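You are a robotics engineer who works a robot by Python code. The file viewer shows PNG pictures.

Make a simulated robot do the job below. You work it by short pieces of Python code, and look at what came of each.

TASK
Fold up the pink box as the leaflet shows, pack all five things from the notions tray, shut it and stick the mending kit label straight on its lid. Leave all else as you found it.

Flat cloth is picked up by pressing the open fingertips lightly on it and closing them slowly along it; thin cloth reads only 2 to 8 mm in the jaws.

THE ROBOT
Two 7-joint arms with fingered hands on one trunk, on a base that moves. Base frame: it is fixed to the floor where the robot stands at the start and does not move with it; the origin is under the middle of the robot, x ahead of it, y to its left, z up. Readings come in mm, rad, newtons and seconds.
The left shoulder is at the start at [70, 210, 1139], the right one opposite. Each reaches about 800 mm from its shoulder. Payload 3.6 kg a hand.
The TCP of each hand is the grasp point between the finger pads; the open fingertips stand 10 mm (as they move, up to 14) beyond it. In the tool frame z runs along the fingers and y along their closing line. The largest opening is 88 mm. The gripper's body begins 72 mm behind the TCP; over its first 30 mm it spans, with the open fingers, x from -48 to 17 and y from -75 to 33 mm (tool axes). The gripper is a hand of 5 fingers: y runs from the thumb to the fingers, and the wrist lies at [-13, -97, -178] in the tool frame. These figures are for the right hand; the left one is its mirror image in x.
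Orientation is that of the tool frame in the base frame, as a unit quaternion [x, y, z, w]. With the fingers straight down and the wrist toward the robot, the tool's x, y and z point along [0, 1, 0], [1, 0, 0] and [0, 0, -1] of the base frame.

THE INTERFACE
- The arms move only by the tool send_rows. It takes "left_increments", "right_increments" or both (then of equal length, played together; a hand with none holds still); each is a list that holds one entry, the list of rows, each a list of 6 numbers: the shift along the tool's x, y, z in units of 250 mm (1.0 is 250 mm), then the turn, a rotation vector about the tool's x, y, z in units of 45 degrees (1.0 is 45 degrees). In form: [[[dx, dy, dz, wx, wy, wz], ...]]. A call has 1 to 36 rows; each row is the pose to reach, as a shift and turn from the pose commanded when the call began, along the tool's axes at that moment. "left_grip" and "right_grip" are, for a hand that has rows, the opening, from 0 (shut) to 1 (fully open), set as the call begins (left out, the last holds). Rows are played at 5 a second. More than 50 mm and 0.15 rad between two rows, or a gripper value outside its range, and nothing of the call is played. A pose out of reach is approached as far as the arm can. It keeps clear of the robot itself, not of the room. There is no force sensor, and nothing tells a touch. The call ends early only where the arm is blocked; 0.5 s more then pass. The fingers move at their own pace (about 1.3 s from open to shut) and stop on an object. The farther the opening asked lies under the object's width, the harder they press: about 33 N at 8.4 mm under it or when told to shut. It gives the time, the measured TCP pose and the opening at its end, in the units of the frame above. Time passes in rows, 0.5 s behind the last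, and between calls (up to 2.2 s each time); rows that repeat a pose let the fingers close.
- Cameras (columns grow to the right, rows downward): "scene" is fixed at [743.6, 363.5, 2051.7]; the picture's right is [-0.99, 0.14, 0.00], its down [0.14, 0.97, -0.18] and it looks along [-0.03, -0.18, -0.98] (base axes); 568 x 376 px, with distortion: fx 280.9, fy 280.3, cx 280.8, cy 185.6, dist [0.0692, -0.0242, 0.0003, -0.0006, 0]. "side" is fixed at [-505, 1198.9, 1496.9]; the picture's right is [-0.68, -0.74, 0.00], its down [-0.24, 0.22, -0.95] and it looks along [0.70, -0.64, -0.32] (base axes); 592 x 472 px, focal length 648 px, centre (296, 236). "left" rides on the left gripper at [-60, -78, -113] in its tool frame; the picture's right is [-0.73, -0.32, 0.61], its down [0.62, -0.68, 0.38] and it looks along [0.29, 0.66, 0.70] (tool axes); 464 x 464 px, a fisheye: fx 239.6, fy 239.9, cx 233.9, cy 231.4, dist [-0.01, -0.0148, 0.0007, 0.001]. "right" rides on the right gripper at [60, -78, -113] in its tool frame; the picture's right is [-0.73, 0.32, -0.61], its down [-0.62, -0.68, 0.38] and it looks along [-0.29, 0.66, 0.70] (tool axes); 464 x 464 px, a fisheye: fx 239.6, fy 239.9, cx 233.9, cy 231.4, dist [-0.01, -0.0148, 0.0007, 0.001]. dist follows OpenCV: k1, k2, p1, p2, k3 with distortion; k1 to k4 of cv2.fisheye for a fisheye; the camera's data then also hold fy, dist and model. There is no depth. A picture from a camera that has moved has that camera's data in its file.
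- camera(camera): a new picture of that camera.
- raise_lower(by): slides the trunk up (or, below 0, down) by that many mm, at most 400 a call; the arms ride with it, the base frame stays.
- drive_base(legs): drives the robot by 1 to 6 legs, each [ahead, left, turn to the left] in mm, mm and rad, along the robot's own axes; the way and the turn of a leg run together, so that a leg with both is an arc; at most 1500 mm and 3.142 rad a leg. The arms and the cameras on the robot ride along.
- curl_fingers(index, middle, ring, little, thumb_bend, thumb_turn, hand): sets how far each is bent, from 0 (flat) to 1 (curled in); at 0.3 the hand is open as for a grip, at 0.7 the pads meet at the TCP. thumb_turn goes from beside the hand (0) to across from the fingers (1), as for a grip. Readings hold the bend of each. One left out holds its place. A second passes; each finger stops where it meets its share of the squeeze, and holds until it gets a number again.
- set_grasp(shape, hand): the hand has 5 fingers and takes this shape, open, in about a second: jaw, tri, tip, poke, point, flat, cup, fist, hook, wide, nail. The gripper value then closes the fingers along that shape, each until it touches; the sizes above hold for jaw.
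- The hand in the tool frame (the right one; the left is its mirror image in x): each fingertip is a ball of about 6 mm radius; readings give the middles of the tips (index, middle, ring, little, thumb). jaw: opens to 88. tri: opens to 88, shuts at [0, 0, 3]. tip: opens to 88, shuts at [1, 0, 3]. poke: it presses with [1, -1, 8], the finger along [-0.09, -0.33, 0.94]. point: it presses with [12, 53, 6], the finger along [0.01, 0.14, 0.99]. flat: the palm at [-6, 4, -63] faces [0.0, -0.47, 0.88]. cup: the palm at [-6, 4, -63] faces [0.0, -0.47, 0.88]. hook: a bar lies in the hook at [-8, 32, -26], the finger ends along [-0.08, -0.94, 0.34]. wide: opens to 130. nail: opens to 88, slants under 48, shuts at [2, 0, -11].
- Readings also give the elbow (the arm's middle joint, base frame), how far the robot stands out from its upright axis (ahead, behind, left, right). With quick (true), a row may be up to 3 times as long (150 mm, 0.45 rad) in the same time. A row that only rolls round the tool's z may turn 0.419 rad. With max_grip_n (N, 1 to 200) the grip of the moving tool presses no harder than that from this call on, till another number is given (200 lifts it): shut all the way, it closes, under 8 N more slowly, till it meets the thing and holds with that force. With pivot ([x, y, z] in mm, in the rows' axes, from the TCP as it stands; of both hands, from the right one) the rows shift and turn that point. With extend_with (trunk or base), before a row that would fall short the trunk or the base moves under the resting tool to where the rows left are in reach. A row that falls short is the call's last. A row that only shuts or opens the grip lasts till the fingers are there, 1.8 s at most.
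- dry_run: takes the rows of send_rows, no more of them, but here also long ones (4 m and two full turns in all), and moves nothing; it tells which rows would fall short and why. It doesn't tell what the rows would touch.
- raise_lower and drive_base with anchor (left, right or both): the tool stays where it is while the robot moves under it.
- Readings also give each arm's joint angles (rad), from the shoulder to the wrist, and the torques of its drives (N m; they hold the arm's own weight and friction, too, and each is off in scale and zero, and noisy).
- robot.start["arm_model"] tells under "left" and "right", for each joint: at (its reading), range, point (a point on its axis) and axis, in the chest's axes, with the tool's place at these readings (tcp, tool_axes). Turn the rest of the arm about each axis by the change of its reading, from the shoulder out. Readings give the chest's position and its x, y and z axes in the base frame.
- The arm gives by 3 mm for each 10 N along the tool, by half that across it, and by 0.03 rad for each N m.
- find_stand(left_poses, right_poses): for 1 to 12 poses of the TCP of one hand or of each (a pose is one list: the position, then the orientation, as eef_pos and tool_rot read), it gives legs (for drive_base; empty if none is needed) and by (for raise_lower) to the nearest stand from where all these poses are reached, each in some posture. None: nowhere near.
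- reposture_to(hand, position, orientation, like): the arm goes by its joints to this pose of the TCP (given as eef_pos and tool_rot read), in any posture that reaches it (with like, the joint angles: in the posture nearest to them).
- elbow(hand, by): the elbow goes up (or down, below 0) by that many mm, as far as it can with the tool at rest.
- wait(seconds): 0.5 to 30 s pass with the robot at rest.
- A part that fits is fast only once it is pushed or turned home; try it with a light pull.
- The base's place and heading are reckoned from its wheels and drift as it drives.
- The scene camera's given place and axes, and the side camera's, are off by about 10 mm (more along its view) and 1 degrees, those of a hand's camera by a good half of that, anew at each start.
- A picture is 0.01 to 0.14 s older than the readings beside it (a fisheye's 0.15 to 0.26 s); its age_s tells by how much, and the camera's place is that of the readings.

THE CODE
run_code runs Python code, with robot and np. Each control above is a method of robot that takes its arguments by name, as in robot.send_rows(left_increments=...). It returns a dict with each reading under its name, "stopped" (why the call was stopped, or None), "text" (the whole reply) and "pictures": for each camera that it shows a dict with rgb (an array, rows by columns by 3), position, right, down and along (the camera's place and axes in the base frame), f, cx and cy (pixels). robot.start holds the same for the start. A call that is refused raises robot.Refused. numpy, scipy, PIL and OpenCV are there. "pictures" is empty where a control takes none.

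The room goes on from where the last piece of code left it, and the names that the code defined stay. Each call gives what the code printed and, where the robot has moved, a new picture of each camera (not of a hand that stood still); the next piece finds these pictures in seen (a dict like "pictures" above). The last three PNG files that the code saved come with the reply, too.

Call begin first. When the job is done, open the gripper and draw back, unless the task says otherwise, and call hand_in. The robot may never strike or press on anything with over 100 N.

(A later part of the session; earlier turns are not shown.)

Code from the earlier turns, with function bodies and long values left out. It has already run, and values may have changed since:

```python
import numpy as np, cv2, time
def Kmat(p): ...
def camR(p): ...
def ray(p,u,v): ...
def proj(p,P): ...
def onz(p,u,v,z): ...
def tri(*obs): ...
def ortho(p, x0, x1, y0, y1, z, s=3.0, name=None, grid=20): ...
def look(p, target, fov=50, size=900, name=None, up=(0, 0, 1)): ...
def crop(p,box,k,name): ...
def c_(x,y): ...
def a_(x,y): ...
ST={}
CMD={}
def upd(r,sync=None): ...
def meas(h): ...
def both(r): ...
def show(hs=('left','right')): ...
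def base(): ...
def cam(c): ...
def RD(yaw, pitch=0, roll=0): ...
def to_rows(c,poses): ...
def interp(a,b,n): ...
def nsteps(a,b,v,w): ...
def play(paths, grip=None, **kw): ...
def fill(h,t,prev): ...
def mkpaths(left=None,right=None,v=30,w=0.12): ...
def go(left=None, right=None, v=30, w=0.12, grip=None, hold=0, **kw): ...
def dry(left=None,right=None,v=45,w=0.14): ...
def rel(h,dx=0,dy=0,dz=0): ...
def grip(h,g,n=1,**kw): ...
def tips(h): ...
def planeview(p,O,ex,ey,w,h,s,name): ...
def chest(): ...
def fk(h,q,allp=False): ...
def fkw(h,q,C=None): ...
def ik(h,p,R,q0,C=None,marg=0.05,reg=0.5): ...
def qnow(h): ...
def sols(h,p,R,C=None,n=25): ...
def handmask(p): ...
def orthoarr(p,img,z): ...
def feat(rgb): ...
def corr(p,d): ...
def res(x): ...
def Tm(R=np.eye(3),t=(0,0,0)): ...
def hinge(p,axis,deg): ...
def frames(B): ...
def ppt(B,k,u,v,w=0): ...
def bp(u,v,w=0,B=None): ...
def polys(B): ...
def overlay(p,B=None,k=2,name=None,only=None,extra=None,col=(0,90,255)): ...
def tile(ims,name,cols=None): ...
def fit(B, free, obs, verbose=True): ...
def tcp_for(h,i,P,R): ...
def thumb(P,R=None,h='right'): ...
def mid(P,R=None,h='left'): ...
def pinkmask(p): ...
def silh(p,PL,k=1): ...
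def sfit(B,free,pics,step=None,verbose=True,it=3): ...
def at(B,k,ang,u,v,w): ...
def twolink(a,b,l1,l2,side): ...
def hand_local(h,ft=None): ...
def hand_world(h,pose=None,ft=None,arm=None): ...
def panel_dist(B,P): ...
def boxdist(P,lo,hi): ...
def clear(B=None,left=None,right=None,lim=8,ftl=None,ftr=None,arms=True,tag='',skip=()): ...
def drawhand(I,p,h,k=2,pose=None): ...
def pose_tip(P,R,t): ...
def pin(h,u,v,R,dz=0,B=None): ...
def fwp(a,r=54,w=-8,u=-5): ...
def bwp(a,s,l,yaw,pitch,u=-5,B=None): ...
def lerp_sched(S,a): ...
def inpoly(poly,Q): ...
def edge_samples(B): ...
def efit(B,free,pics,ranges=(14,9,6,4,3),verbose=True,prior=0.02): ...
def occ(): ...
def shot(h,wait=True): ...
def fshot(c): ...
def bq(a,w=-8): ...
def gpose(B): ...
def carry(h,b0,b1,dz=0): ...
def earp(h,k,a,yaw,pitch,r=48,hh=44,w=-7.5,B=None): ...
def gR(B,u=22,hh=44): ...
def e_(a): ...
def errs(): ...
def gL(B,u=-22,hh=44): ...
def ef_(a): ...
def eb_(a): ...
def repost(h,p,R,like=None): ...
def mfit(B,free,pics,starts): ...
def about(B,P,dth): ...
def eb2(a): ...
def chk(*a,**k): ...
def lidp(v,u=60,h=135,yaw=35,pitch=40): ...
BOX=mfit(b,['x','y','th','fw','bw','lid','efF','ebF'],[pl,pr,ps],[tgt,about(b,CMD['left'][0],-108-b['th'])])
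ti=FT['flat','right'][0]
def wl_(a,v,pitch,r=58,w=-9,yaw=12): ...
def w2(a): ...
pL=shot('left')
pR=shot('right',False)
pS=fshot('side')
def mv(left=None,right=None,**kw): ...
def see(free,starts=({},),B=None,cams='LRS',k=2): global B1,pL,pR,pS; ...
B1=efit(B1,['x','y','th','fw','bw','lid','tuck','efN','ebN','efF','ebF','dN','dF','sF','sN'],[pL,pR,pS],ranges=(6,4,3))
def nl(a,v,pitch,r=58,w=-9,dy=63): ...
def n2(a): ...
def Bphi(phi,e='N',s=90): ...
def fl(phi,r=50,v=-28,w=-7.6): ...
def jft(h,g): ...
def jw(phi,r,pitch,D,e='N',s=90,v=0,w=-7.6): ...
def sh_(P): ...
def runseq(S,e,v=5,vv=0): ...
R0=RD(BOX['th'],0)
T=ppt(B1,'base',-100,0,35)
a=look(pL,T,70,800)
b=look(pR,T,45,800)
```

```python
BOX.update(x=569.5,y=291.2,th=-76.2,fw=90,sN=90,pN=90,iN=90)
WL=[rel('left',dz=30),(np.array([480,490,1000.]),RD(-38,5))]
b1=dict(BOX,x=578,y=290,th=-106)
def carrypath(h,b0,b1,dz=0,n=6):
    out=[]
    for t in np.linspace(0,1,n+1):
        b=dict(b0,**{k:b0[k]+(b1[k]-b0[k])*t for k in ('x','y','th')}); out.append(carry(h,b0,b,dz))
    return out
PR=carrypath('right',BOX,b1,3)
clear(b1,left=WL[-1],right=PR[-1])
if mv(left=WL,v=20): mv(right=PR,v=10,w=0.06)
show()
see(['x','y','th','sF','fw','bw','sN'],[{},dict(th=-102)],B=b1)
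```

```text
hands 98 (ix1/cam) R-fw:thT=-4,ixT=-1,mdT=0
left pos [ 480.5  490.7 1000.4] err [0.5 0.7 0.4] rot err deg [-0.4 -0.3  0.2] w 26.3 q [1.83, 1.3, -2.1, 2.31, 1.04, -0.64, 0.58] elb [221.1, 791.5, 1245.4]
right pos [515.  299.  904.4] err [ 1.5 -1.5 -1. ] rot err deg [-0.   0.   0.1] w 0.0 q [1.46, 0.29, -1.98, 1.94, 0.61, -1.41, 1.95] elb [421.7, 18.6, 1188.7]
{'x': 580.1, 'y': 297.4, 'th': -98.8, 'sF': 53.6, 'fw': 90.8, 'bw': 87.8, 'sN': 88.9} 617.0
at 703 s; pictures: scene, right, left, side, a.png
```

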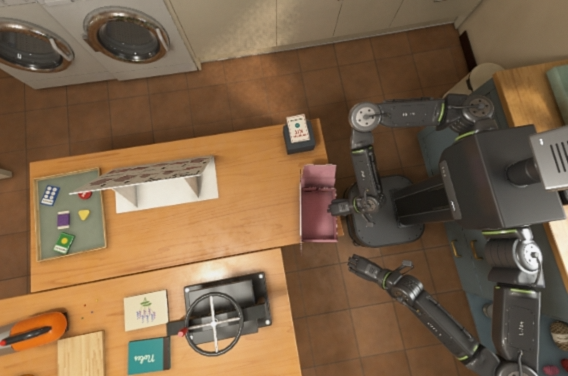

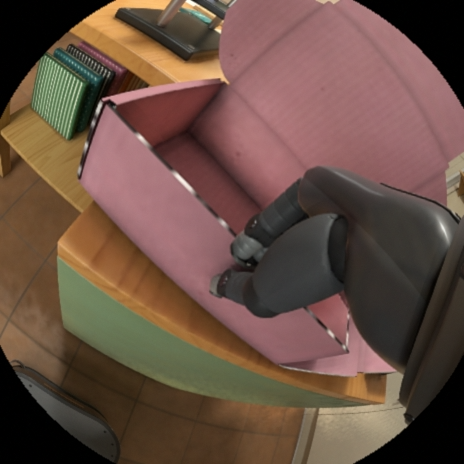

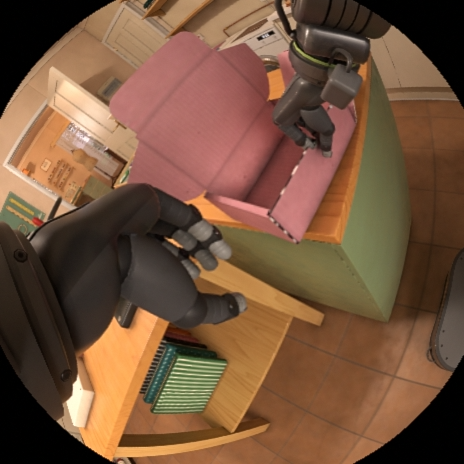

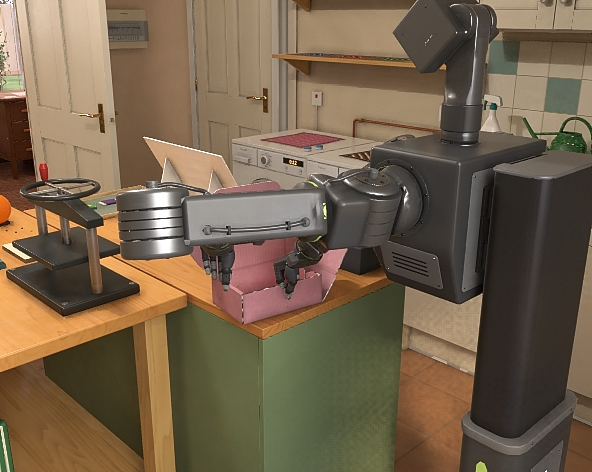

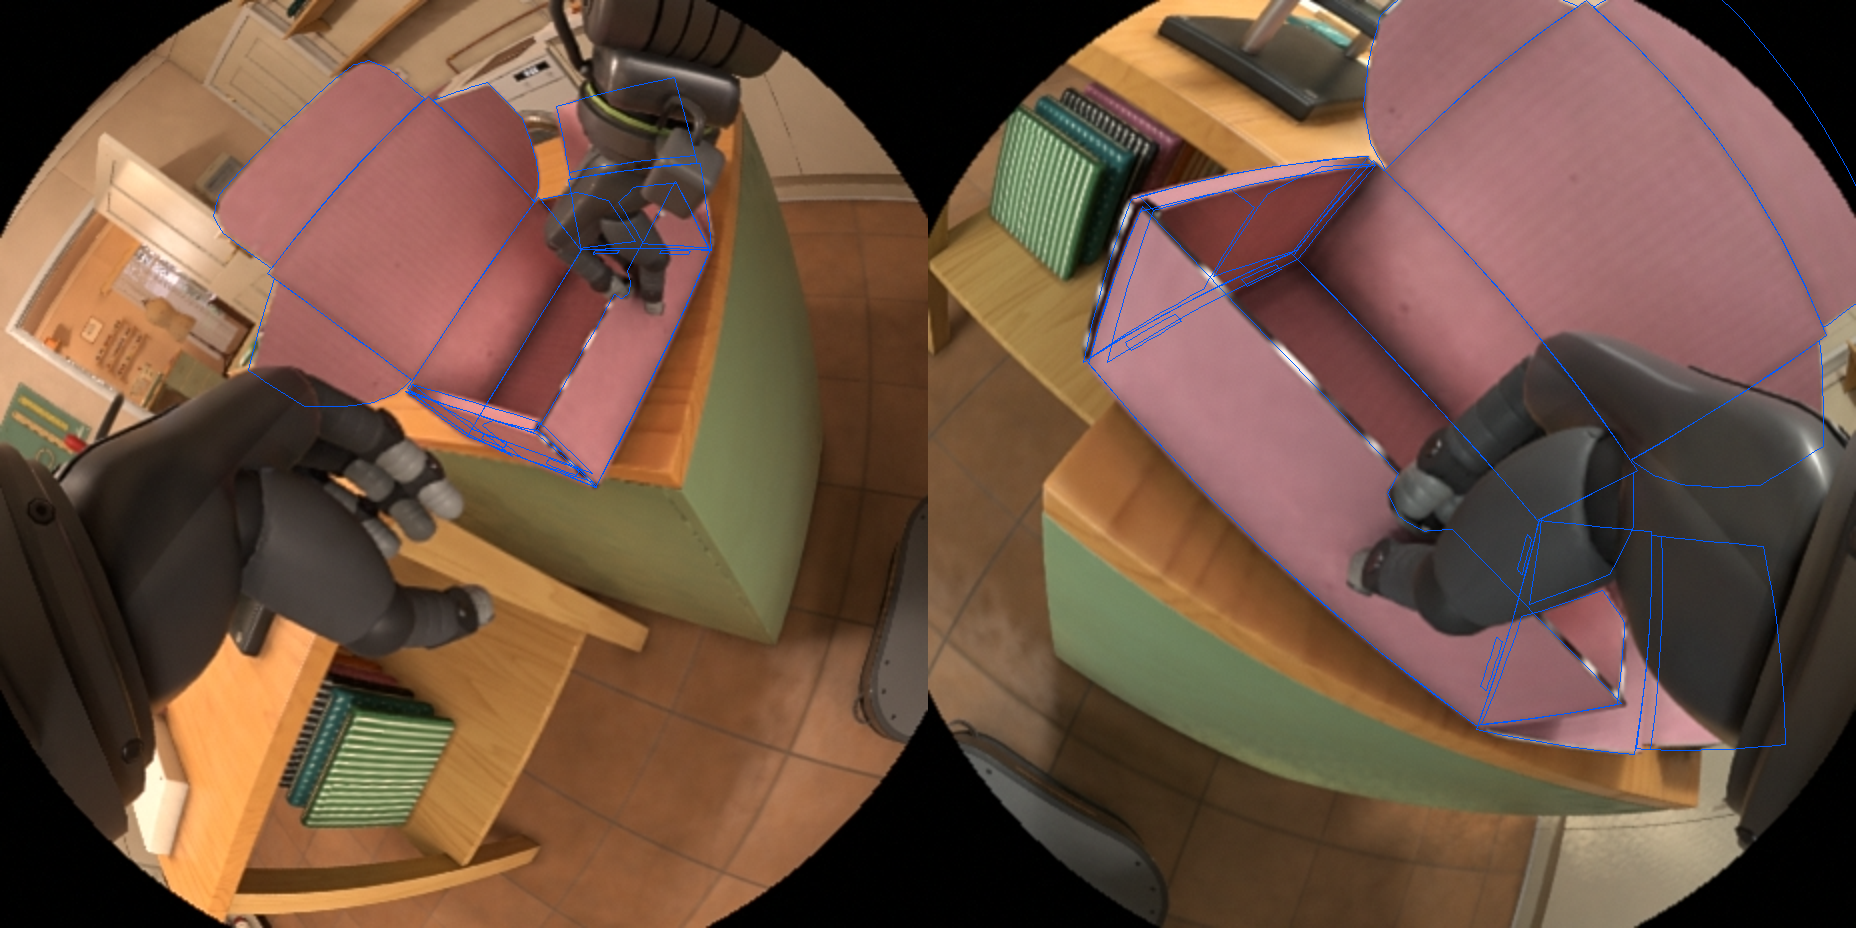

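```python
BOX.update({k:B1[k] for k in ('x','y','th','fw','bw')}); BOX['sF']=57
b1=dict(BOX,x=577,y=283,th=-106)
PR=carrypath('right',BOX,b1,0,3)
if mv(right=PR+[PR[-1][0]+[0,0,-1.5]],v=6,w=0.06):
    grip('right',0.45,1)
    p,R=CMD['right']
    WR=[p+[0,0,90],(np.array([490,160,1025.]),RD(15,5)),(np.array([470,60,1025.]),RD(35,8))]
    for w_ in WR: clear(b1,right=fill('right',w_,CMD['right']))
    mv(right=WR,v=20)
show()
see(['x','y','th','sF','fw','bw','sN'],[{},dict(th=-110),dict(th=-102)],B=b1)
```

```text
hands 93 (ix0/cam) 
 hands 261 (cam/cam) 
 hands 367 (ix1/ix2) 
left pos [ 480.   489.7 1000.2] err [ 0.  -0.3  0.2] rot err deg [-0.4 -0.2  0.2] w 26.3 q [1.84, 1.3, -2.11, 2.31, 1.04, -0.64, 0.58] elb [221.7, 793.7, 1241.0]
right pos [ 470.9   60.4 1025.2] err [0.9 0.4 0.2] rot err deg [-0.2 -0.4 -0.3] w 38.6 q [1.97, 1.5, -2.16, 2.38, 1.13, -0.67, 0.45] elb [171.6, -223.1, 1234.7]
{'x': 575.9, 'y': 282.5, 'th': -105.5, 'sF': 56.0, 'fw': 90.7, 'bw': 88.4, 'sN': 87.9} 903.0
at 711 s; pictures: scene, right, side, a.png
```

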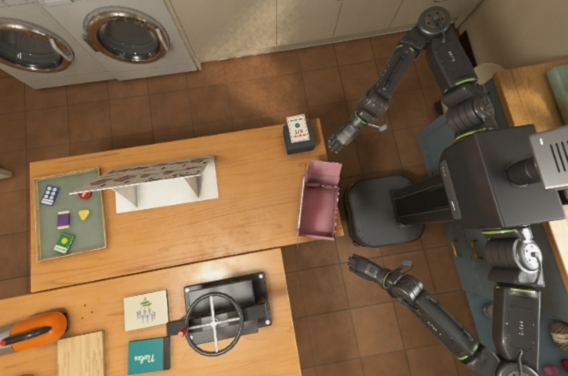

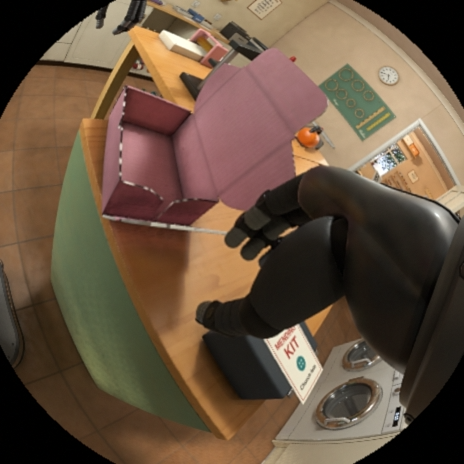

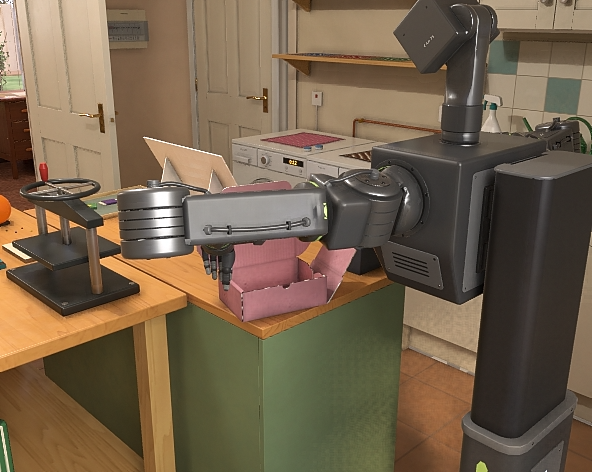

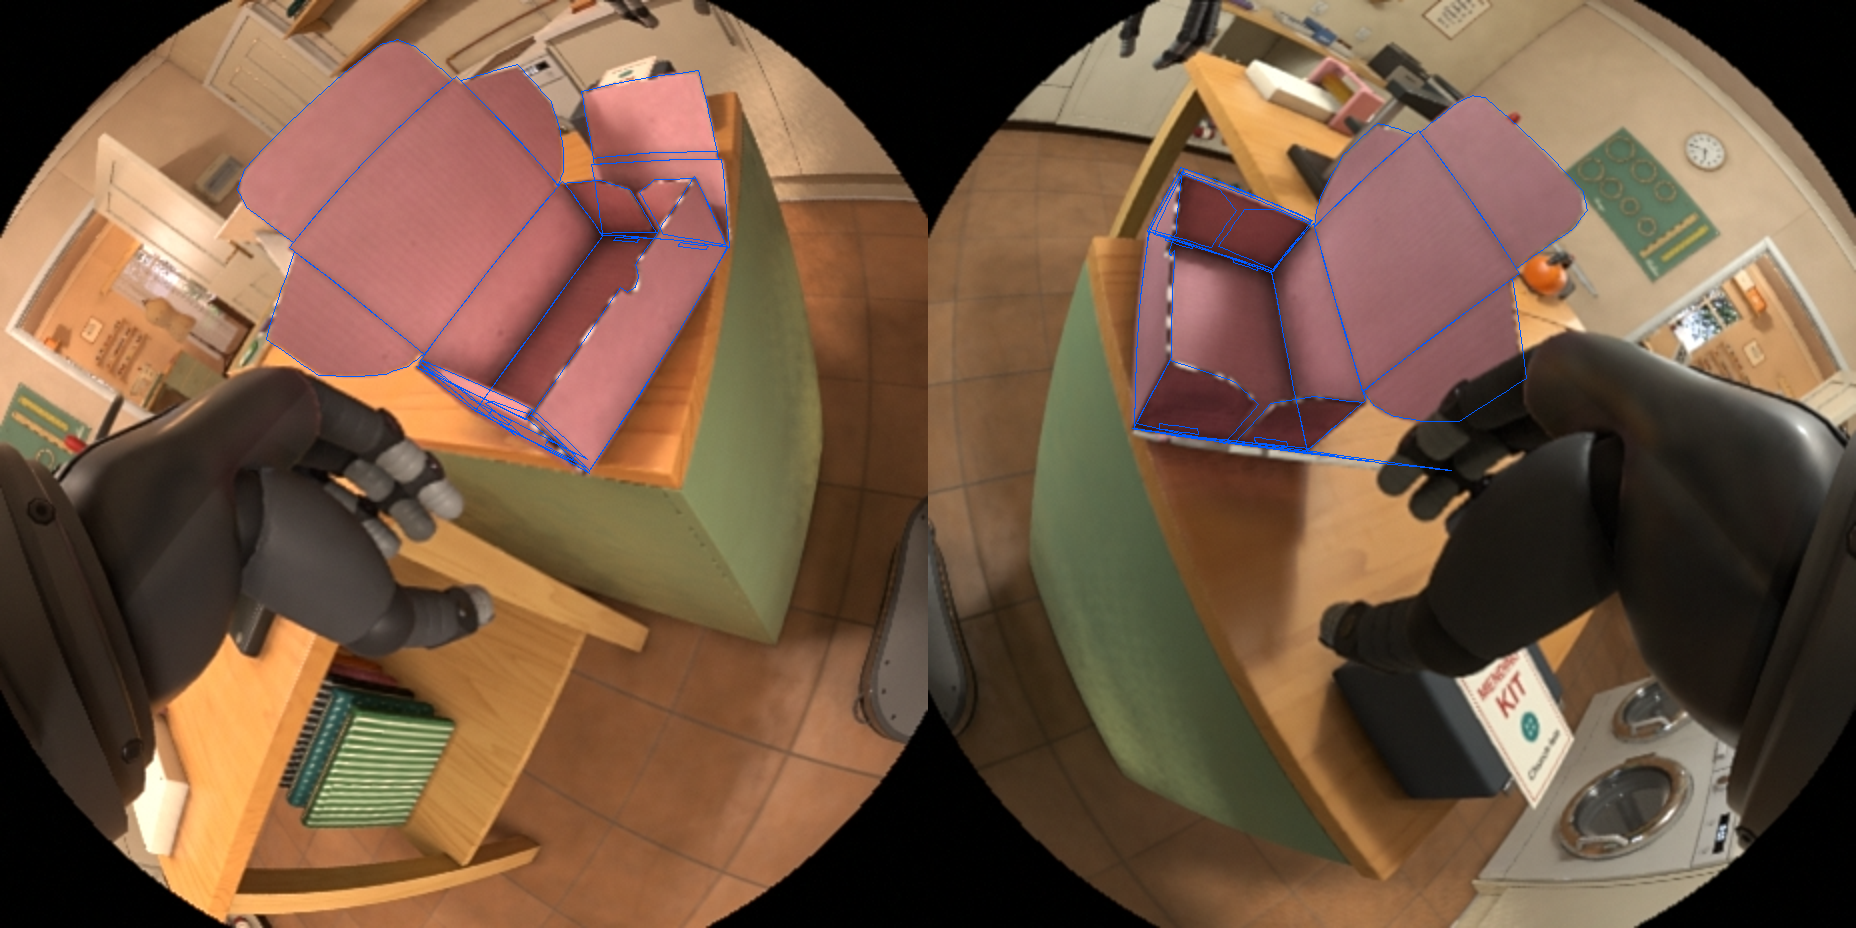

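```python
B1=efit(B1,['x','y','th','fw','bw','lid','efF','ebF','sF','sN','iN'],[pL,pR,pS],ranges=(6,4,3))
BOX.update({k:B1[k] for k in ('x','y','th','fw','bw','lid','efF','ebF','sF')})
g=(ppt(BOX,'fw',-10,-68-44,-0.8),RD(75+BOX['th'],3))
WL=[(g[0]+[0,60,90],g[1]),(g[0]+[0,0,80],g[1]),g]
for w_ in WL: clear(BOX,left=w_,ftl=jft('left',.45))
if mv(left=WL[:2],v=20,grip={'left':0.45}) and mv(left=WL[2:],v=15):
    grip('left',0,2,max_grip_n=25)
    mv(left=[rel('left',dz=-3)],v=3)
upd(robot.set_grasp(shape='flat',hand='right'))
show()
see(['x','y','th','sF','fw','bw'],[{},dict(th=-108)])
```

```text
{'x': 575.7, 'y': 283.1, 'th': -105.5, 'fw': 90.9, 'bw': 88.7, 'lid': -3.8, 'efF': 86.1, 'ebF': 82.9, 'sF': 55.8, 'sN': 88.2, 'iN': 82.7} n 1081 med 0.48
 hands 253 (ix1/ix2) 
 hands 195 (ix1/ix2) 
 hands 208 (ix0/ix2) 
left pos [513.  310.1 906.1] err [ 0.3 -0.8  2.1] rot err deg [-0.5 -0.3  0.1] w 0.0 q [1.45, 0.56, -1.96, 2.02, 0.52, -0.93, 1.37] elb [387.2, 645.5, 1186.4]
right pos [ 470.5   59.4 1024.3] err [ 0.5 -0.6 -0.7] rot err deg [-0.2 -0.4 -0.3] w 80.7 q [1.97, 1.5, -2.16, 2.37, 1.13, -0.67, 0.45] elb [170.3, -222.7, 1237.0]
{'x': 574.4, 'y': 284.6, 'th': -104.7, 'sF': 55.8, 'fw': 91.2, 'bw': 88.2} 720.0
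at 720 s; pictures: scene, right, left, side, a.png
```

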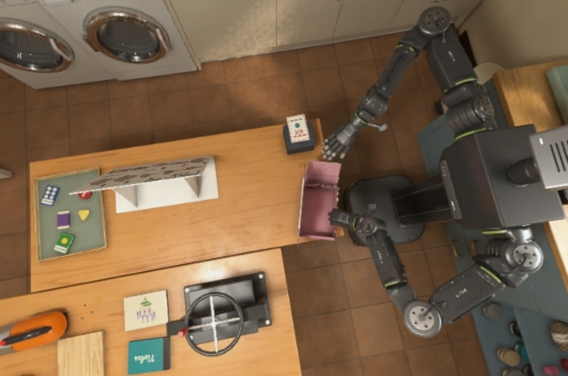

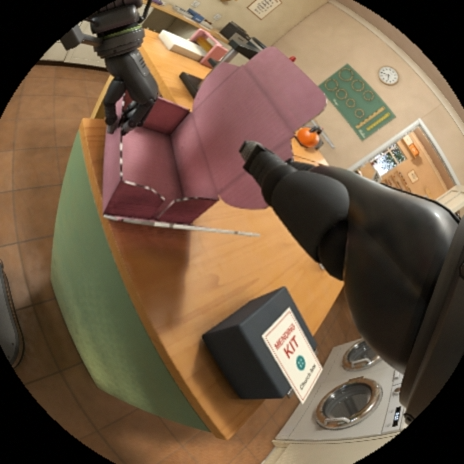

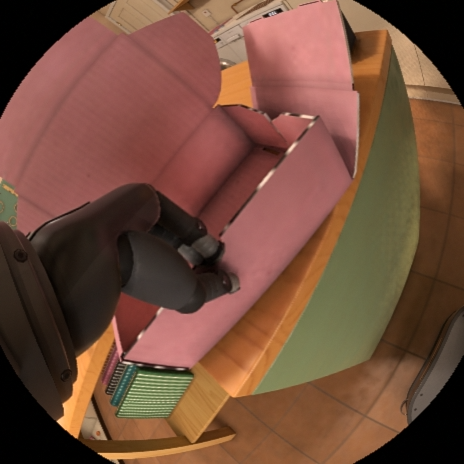

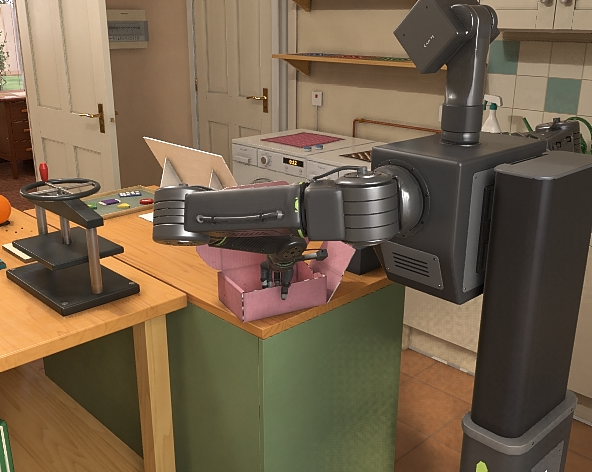

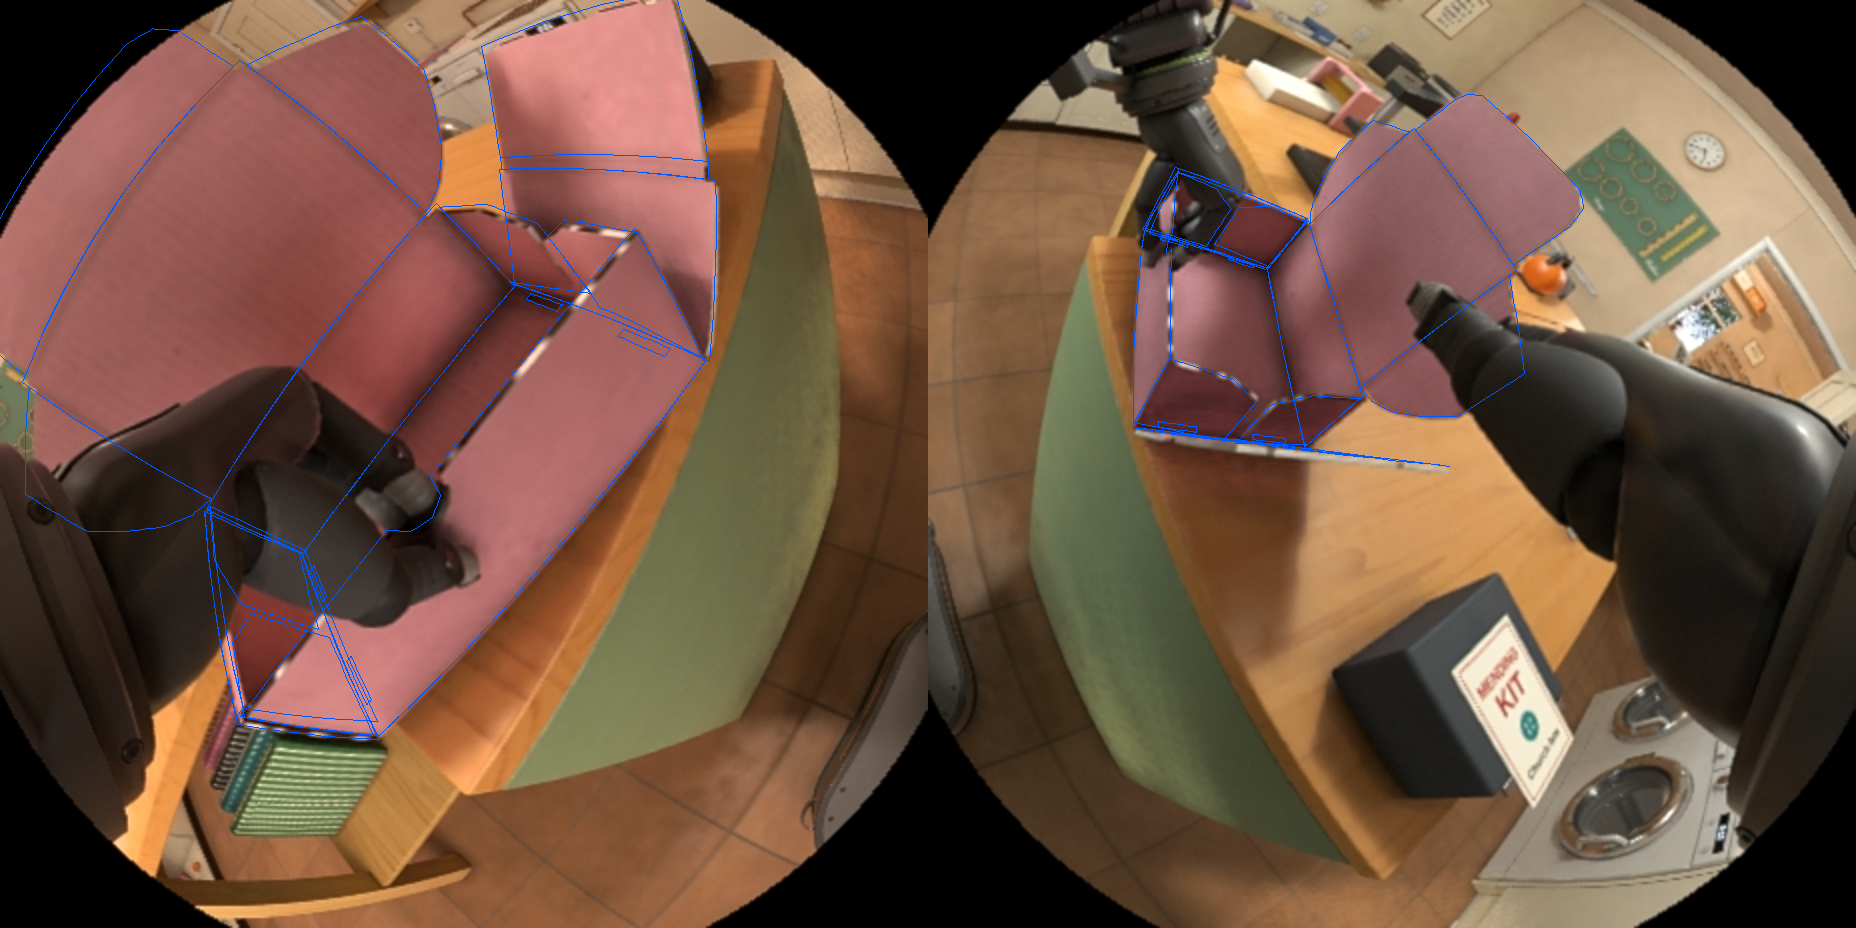

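```python
BOX.update({k:B1[k] for k in ('x','y','th','fw','bw')})
def fr(phi,r=48,v=-28,w=-7.6,s=90):
    pitch=np.interp(phi,[0,60,90,130],[12,10,-2,-22]); dy=np.interp(phi,[0,60],[25,15])
    return pose_tip(ppt(Bphi(phi,'F',s),'iF',183.2+r,v,w),RD(BOX['th']+180-dy,pitch),ti)
a0=fr(0,44,s=56,w=-35)
W0=[(a0[0]+[0,0,85],a0[1]),(a0[0]+[0,0,30],a0[1]),a0]
prev=CMD['right']
for w_ in W0:
    for q_ in interp(prev,w_,2): clear(BOX,right=q_,skip=('fw',),tag=str(q_[0].round(0)))
    prev=w_
for s in (56,70,80,90): clear(Bphi(0,'F',s),right=fr(0,44,s=s),skip=('fw',),tag=f's{s}')
for ph in (20,40,60,75,90,105,120,130): clear(Bphi(ph,'F'),right=fr(ph),skip=('fw',),tag=f'{ph} {fr(ph)[0].round(0)}')
d=dry(right=W0+[fr(0,44,s=s) for s in (56,70,80,90)]+[fr(ph) for ph in (20,40,60,75,90,105,120,130)])
```

```text
[ 463.   46. 1009.] hands 190 (ix0/ixT) 
[455.  32. 992.] hands 196 (ix0/ixT) 
[455.  32. 965.] hands 190 (ix0/ixT) 
[455.  32. 937.] hands 189 (ix0/ixT) 
[455.  32. 922.] hands 189 (ix1/ixT) 
[455.  32. 907.] hands 187 (ix1/ixT) 
s56 hands 166 (ix1/ixT) R-iF:ixT=-1,ix3=1,ix2=2
s70 hands 141 (ix0/ixT) R-iF:ixT=0,mdT=2,ix3=3
s80 hands 122 (ix0/ixT) R-iF:ixT=0,mdT=2,ix3=5
s90 hands 102 (ix0/ixT) R-iF:ixT=0,mdT=1,ix3=7
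20 [486. 133. 952.] hands 85 (ix0/ixT) R-iF:mdT=-2,ixT=1
40 [494. 147. 947.] hands 68 (ix0/ixT) R-iF:mdT=-4,ixT=1
60 [502. 158. 936.] hands 55 (ix0/ixT) R-iF:mdT=-5,ixT=1,rgT=5
75 [502. 162. 933.] hands 47 (ix1/ixT) R-iF:mdT=-6,ixT=1,rgT=2
90 [502. 164. 929.] hands 40 (ix1/ixT) R-iF:mdT=-6,rgT=0,ixT=1
105 [501. 164. 926.] hands 38 (ix1/ixT) R-iF:mdT=-7,rgT=-2,md3=0
120 [501. 161. 924.] hands 43 (ix2/ixT) R-pF:th2=8 | R-iF:mdT=-7,rgT=-4,md3=-1
130 [500. 159. 923.] hands 47 (ix2/ixT) R-pF:th2=4 | R-iF:mdT=-7,rgT=-6,ltT=-4
every row is in reach
right fingertips at the last pose, as now bent (base frame): [[533.0, 235.0, 912.0], [551.0, 229.0, 903.0], [565.0, 218.0, 911.0], [575.0, 196.0, 928.0], [499.0, 226.0, 941.0]]
at 720 s; pictures: scene, side
```

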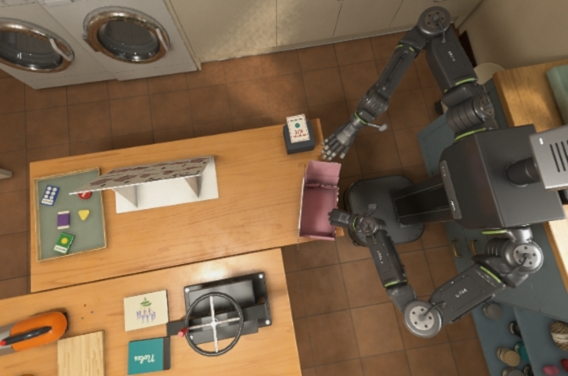

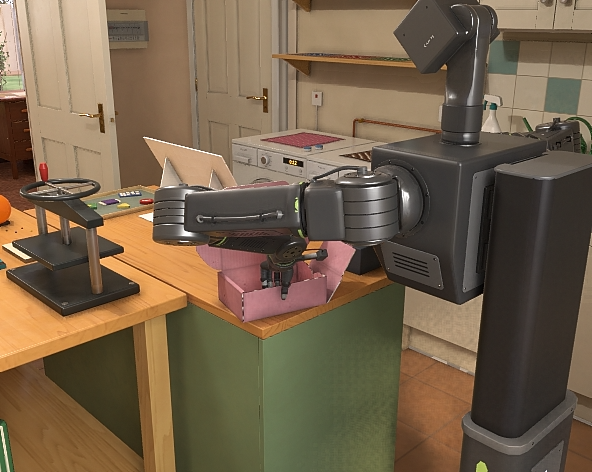

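```python
if mv(right=W0,v=18):
    mv(right=[fr(0,44,s=s) for s in (56,70,80,90)]+[fr(ph) for ph in (20,40,60,75)],v=5,w=0.06)
show()
see(['x','y','th','sF','iF','fw','bw','ry'],[dict(sF=90,pF=48,iF=25),dict(sF=88,pF=48,iF=18)])
T=ppt(B1,'pF',180,-66,0)
a=look(pL,T,45,700); b=look(pR,T,45,700)
tile([a['rgb'],b['rgb']],'b.png',2)
```

```text
left pos [513.5 310.3 906. ] err [ 0.8 -0.6  2. ] rot err deg [-0.5 -0.4  0.2] w 0.0 q [1.48, 0.57, -1.96, 2.04, 0.55, -0.94, 1.37] elb [390.7, 646.5, 1183.2]
right pos [502.7 162.9 935.4] err [0.8 0.7 2.5] rot err deg [ 0.1 -0.1 -0.2] w 0.1 q [1.68, 1.0, -2.1, 2.07, 1.33, -0.44, 0.11] elb [308.8, -159.9, 1223.8]
{'x': 574.6, 'y': 283.2, 'th': -103.9, 'sF': 90.1, 'iF': 24.0, 'fw': 90.6, 'bw': 88.8, 'ry': 0.7} 647.0
at 731 s; pictures: scene, right, side, a.png, b.png
```

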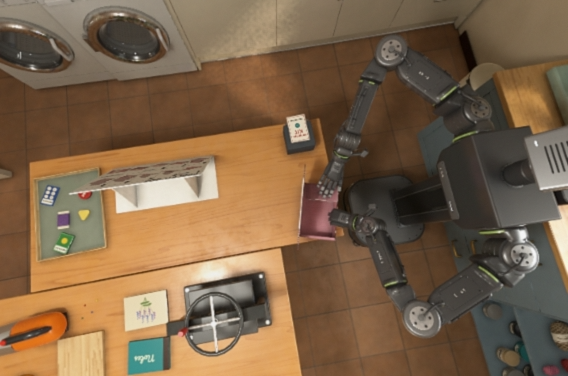

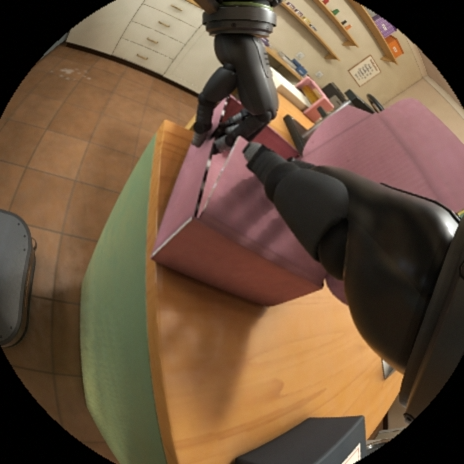

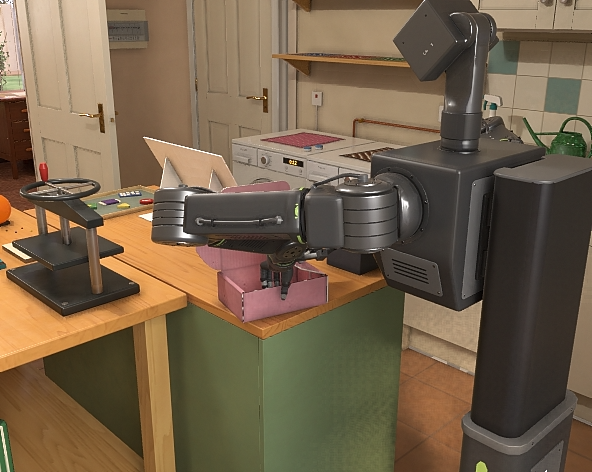

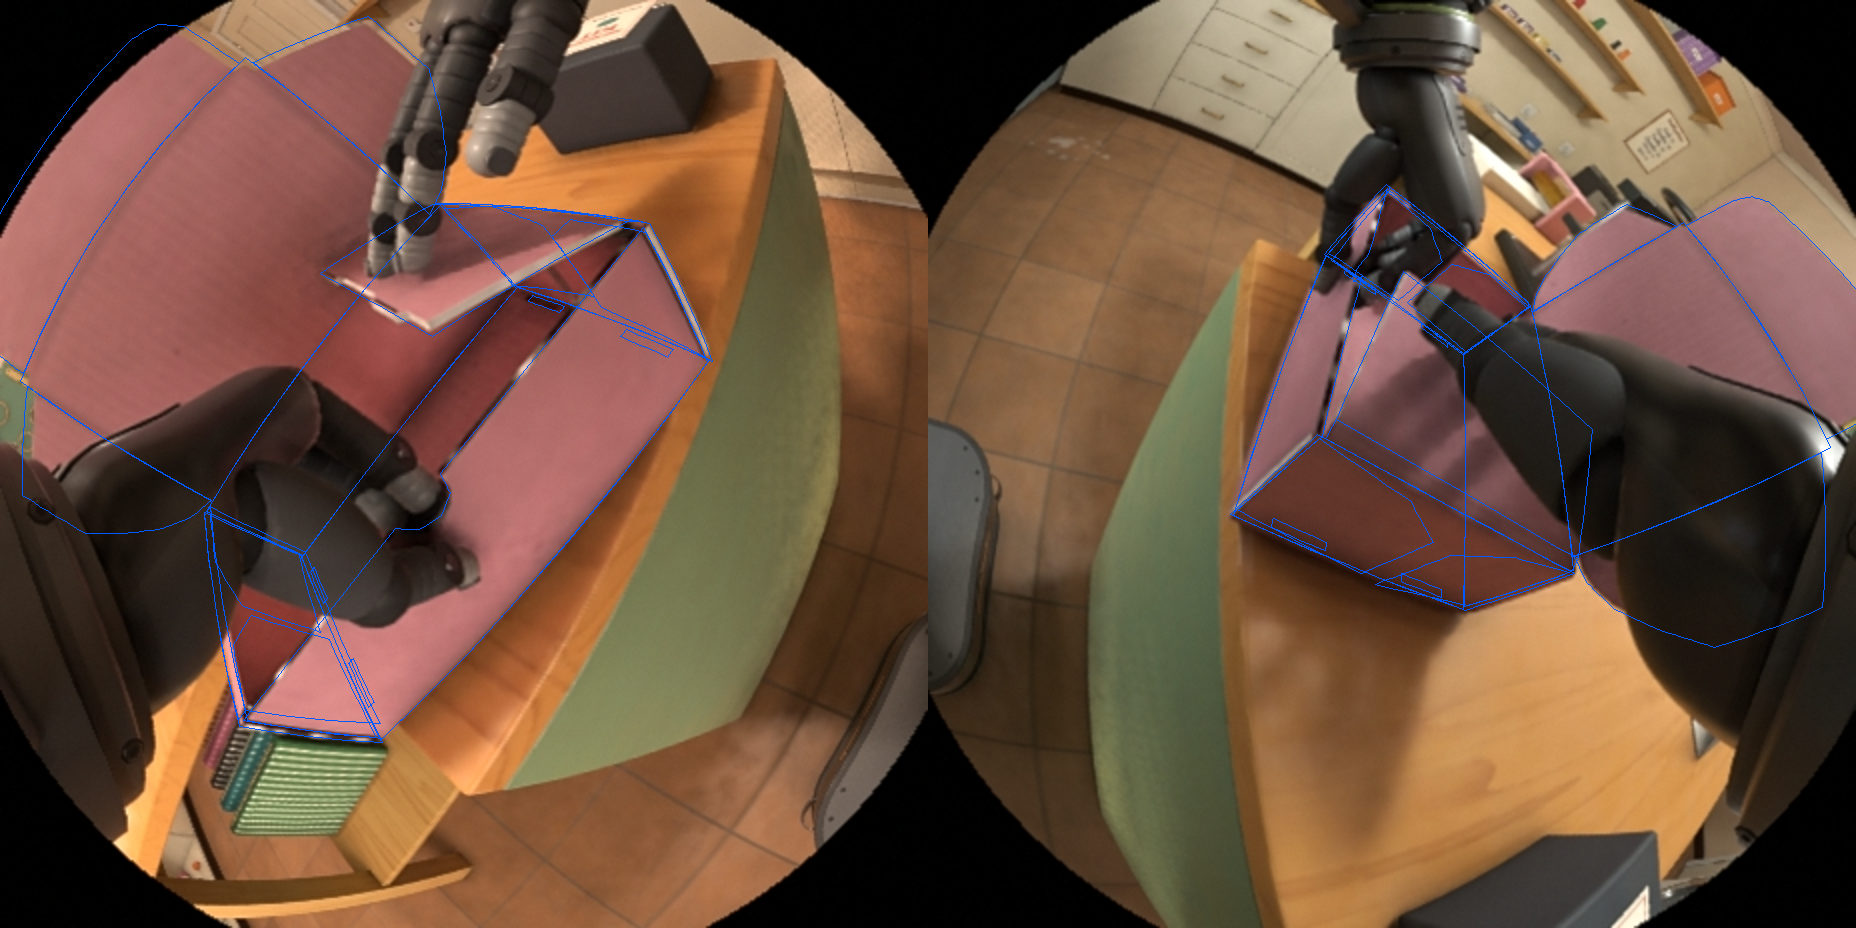

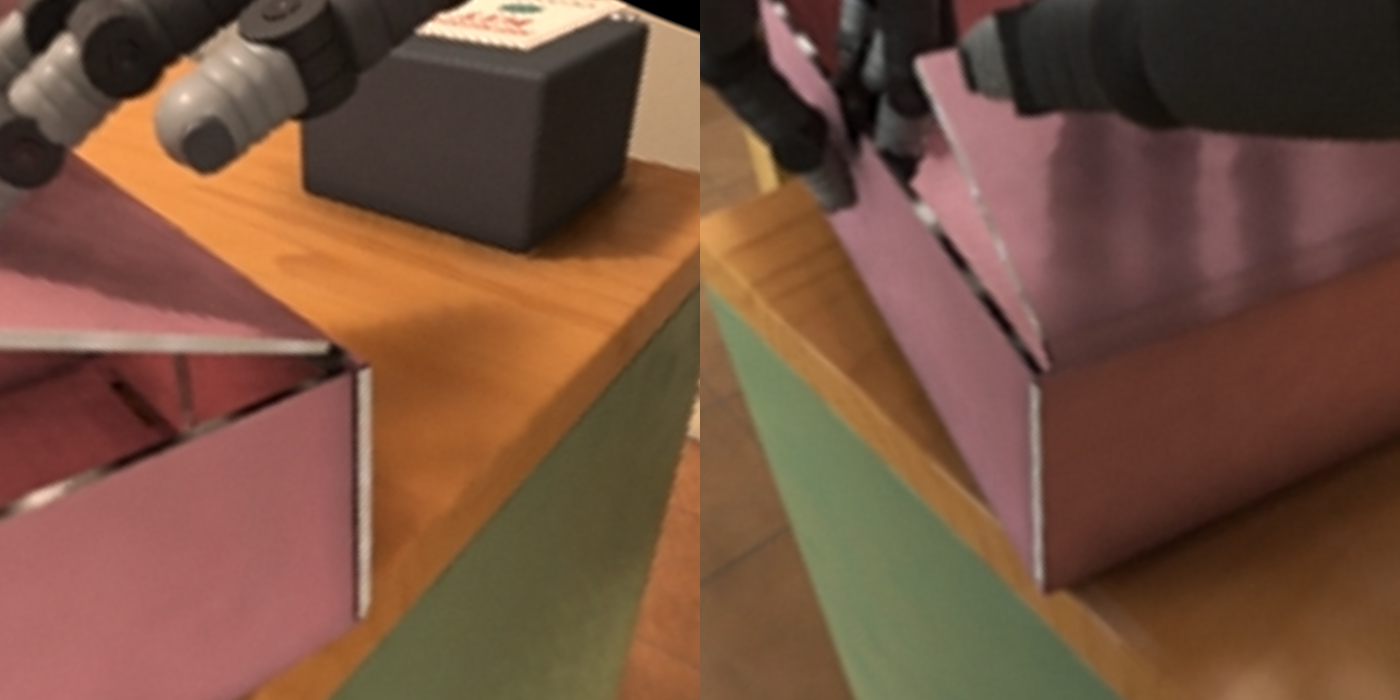

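```python
mv(right=[fr(ph) for ph in (90,100,110)],v=5,w=0.06)
print((meas('right')[0]-CMD['right'][0]).round(1))
if (meas('right')[0]-CMD['right'][0])[2]<4: mv(right=[fr(ph,49) for ph in (120,130)],v=5,w=0.06)
show()
see(['x','y','th','sF','iF','fw','bw','ry'],[dict(sF=90,pF=75,iF=50),dict(sF=88,pF=70,iF=30)])
T=ppt(B1,'pF',180,-66,0)
a=look(pL,T,45,700); b=look(pR,T,45,700)
tile([a['rgb'],b['rgb']],'b.png',2)
```

```text
[-0.  -0.1  0.7]
left pos [513.2 310.  906. ] err [ 0.5 -0.9  2. ] rot err deg [-0.5 -0.4  0.2] w 0.0 q [1.48, 0.57, -1.96, 2.04, 0.55, -0.94, 1.37] elb [390.7, 646.5, 1183.2]
right pos [501.  158.5 922.7] err [ 0.7 -0.9  0.3] rot err deg [ 0.2 -0.4 -0.1] w 0.1 q [1.75, 0.71, -2.12, 1.91, 1.51, -0.86, 0.15] elb [369.3, -100.0, 1250.9]
{'x': 574.8, 'y': 282.5, 'th': -104.3, 'sF': 89.7, 'iF': 49.2, 'fw': 90.6, 'bw': 87.9, 'ry': -0.5} 558.0
at 735 s; pictures: scene, right, side, a.png, b.png
```

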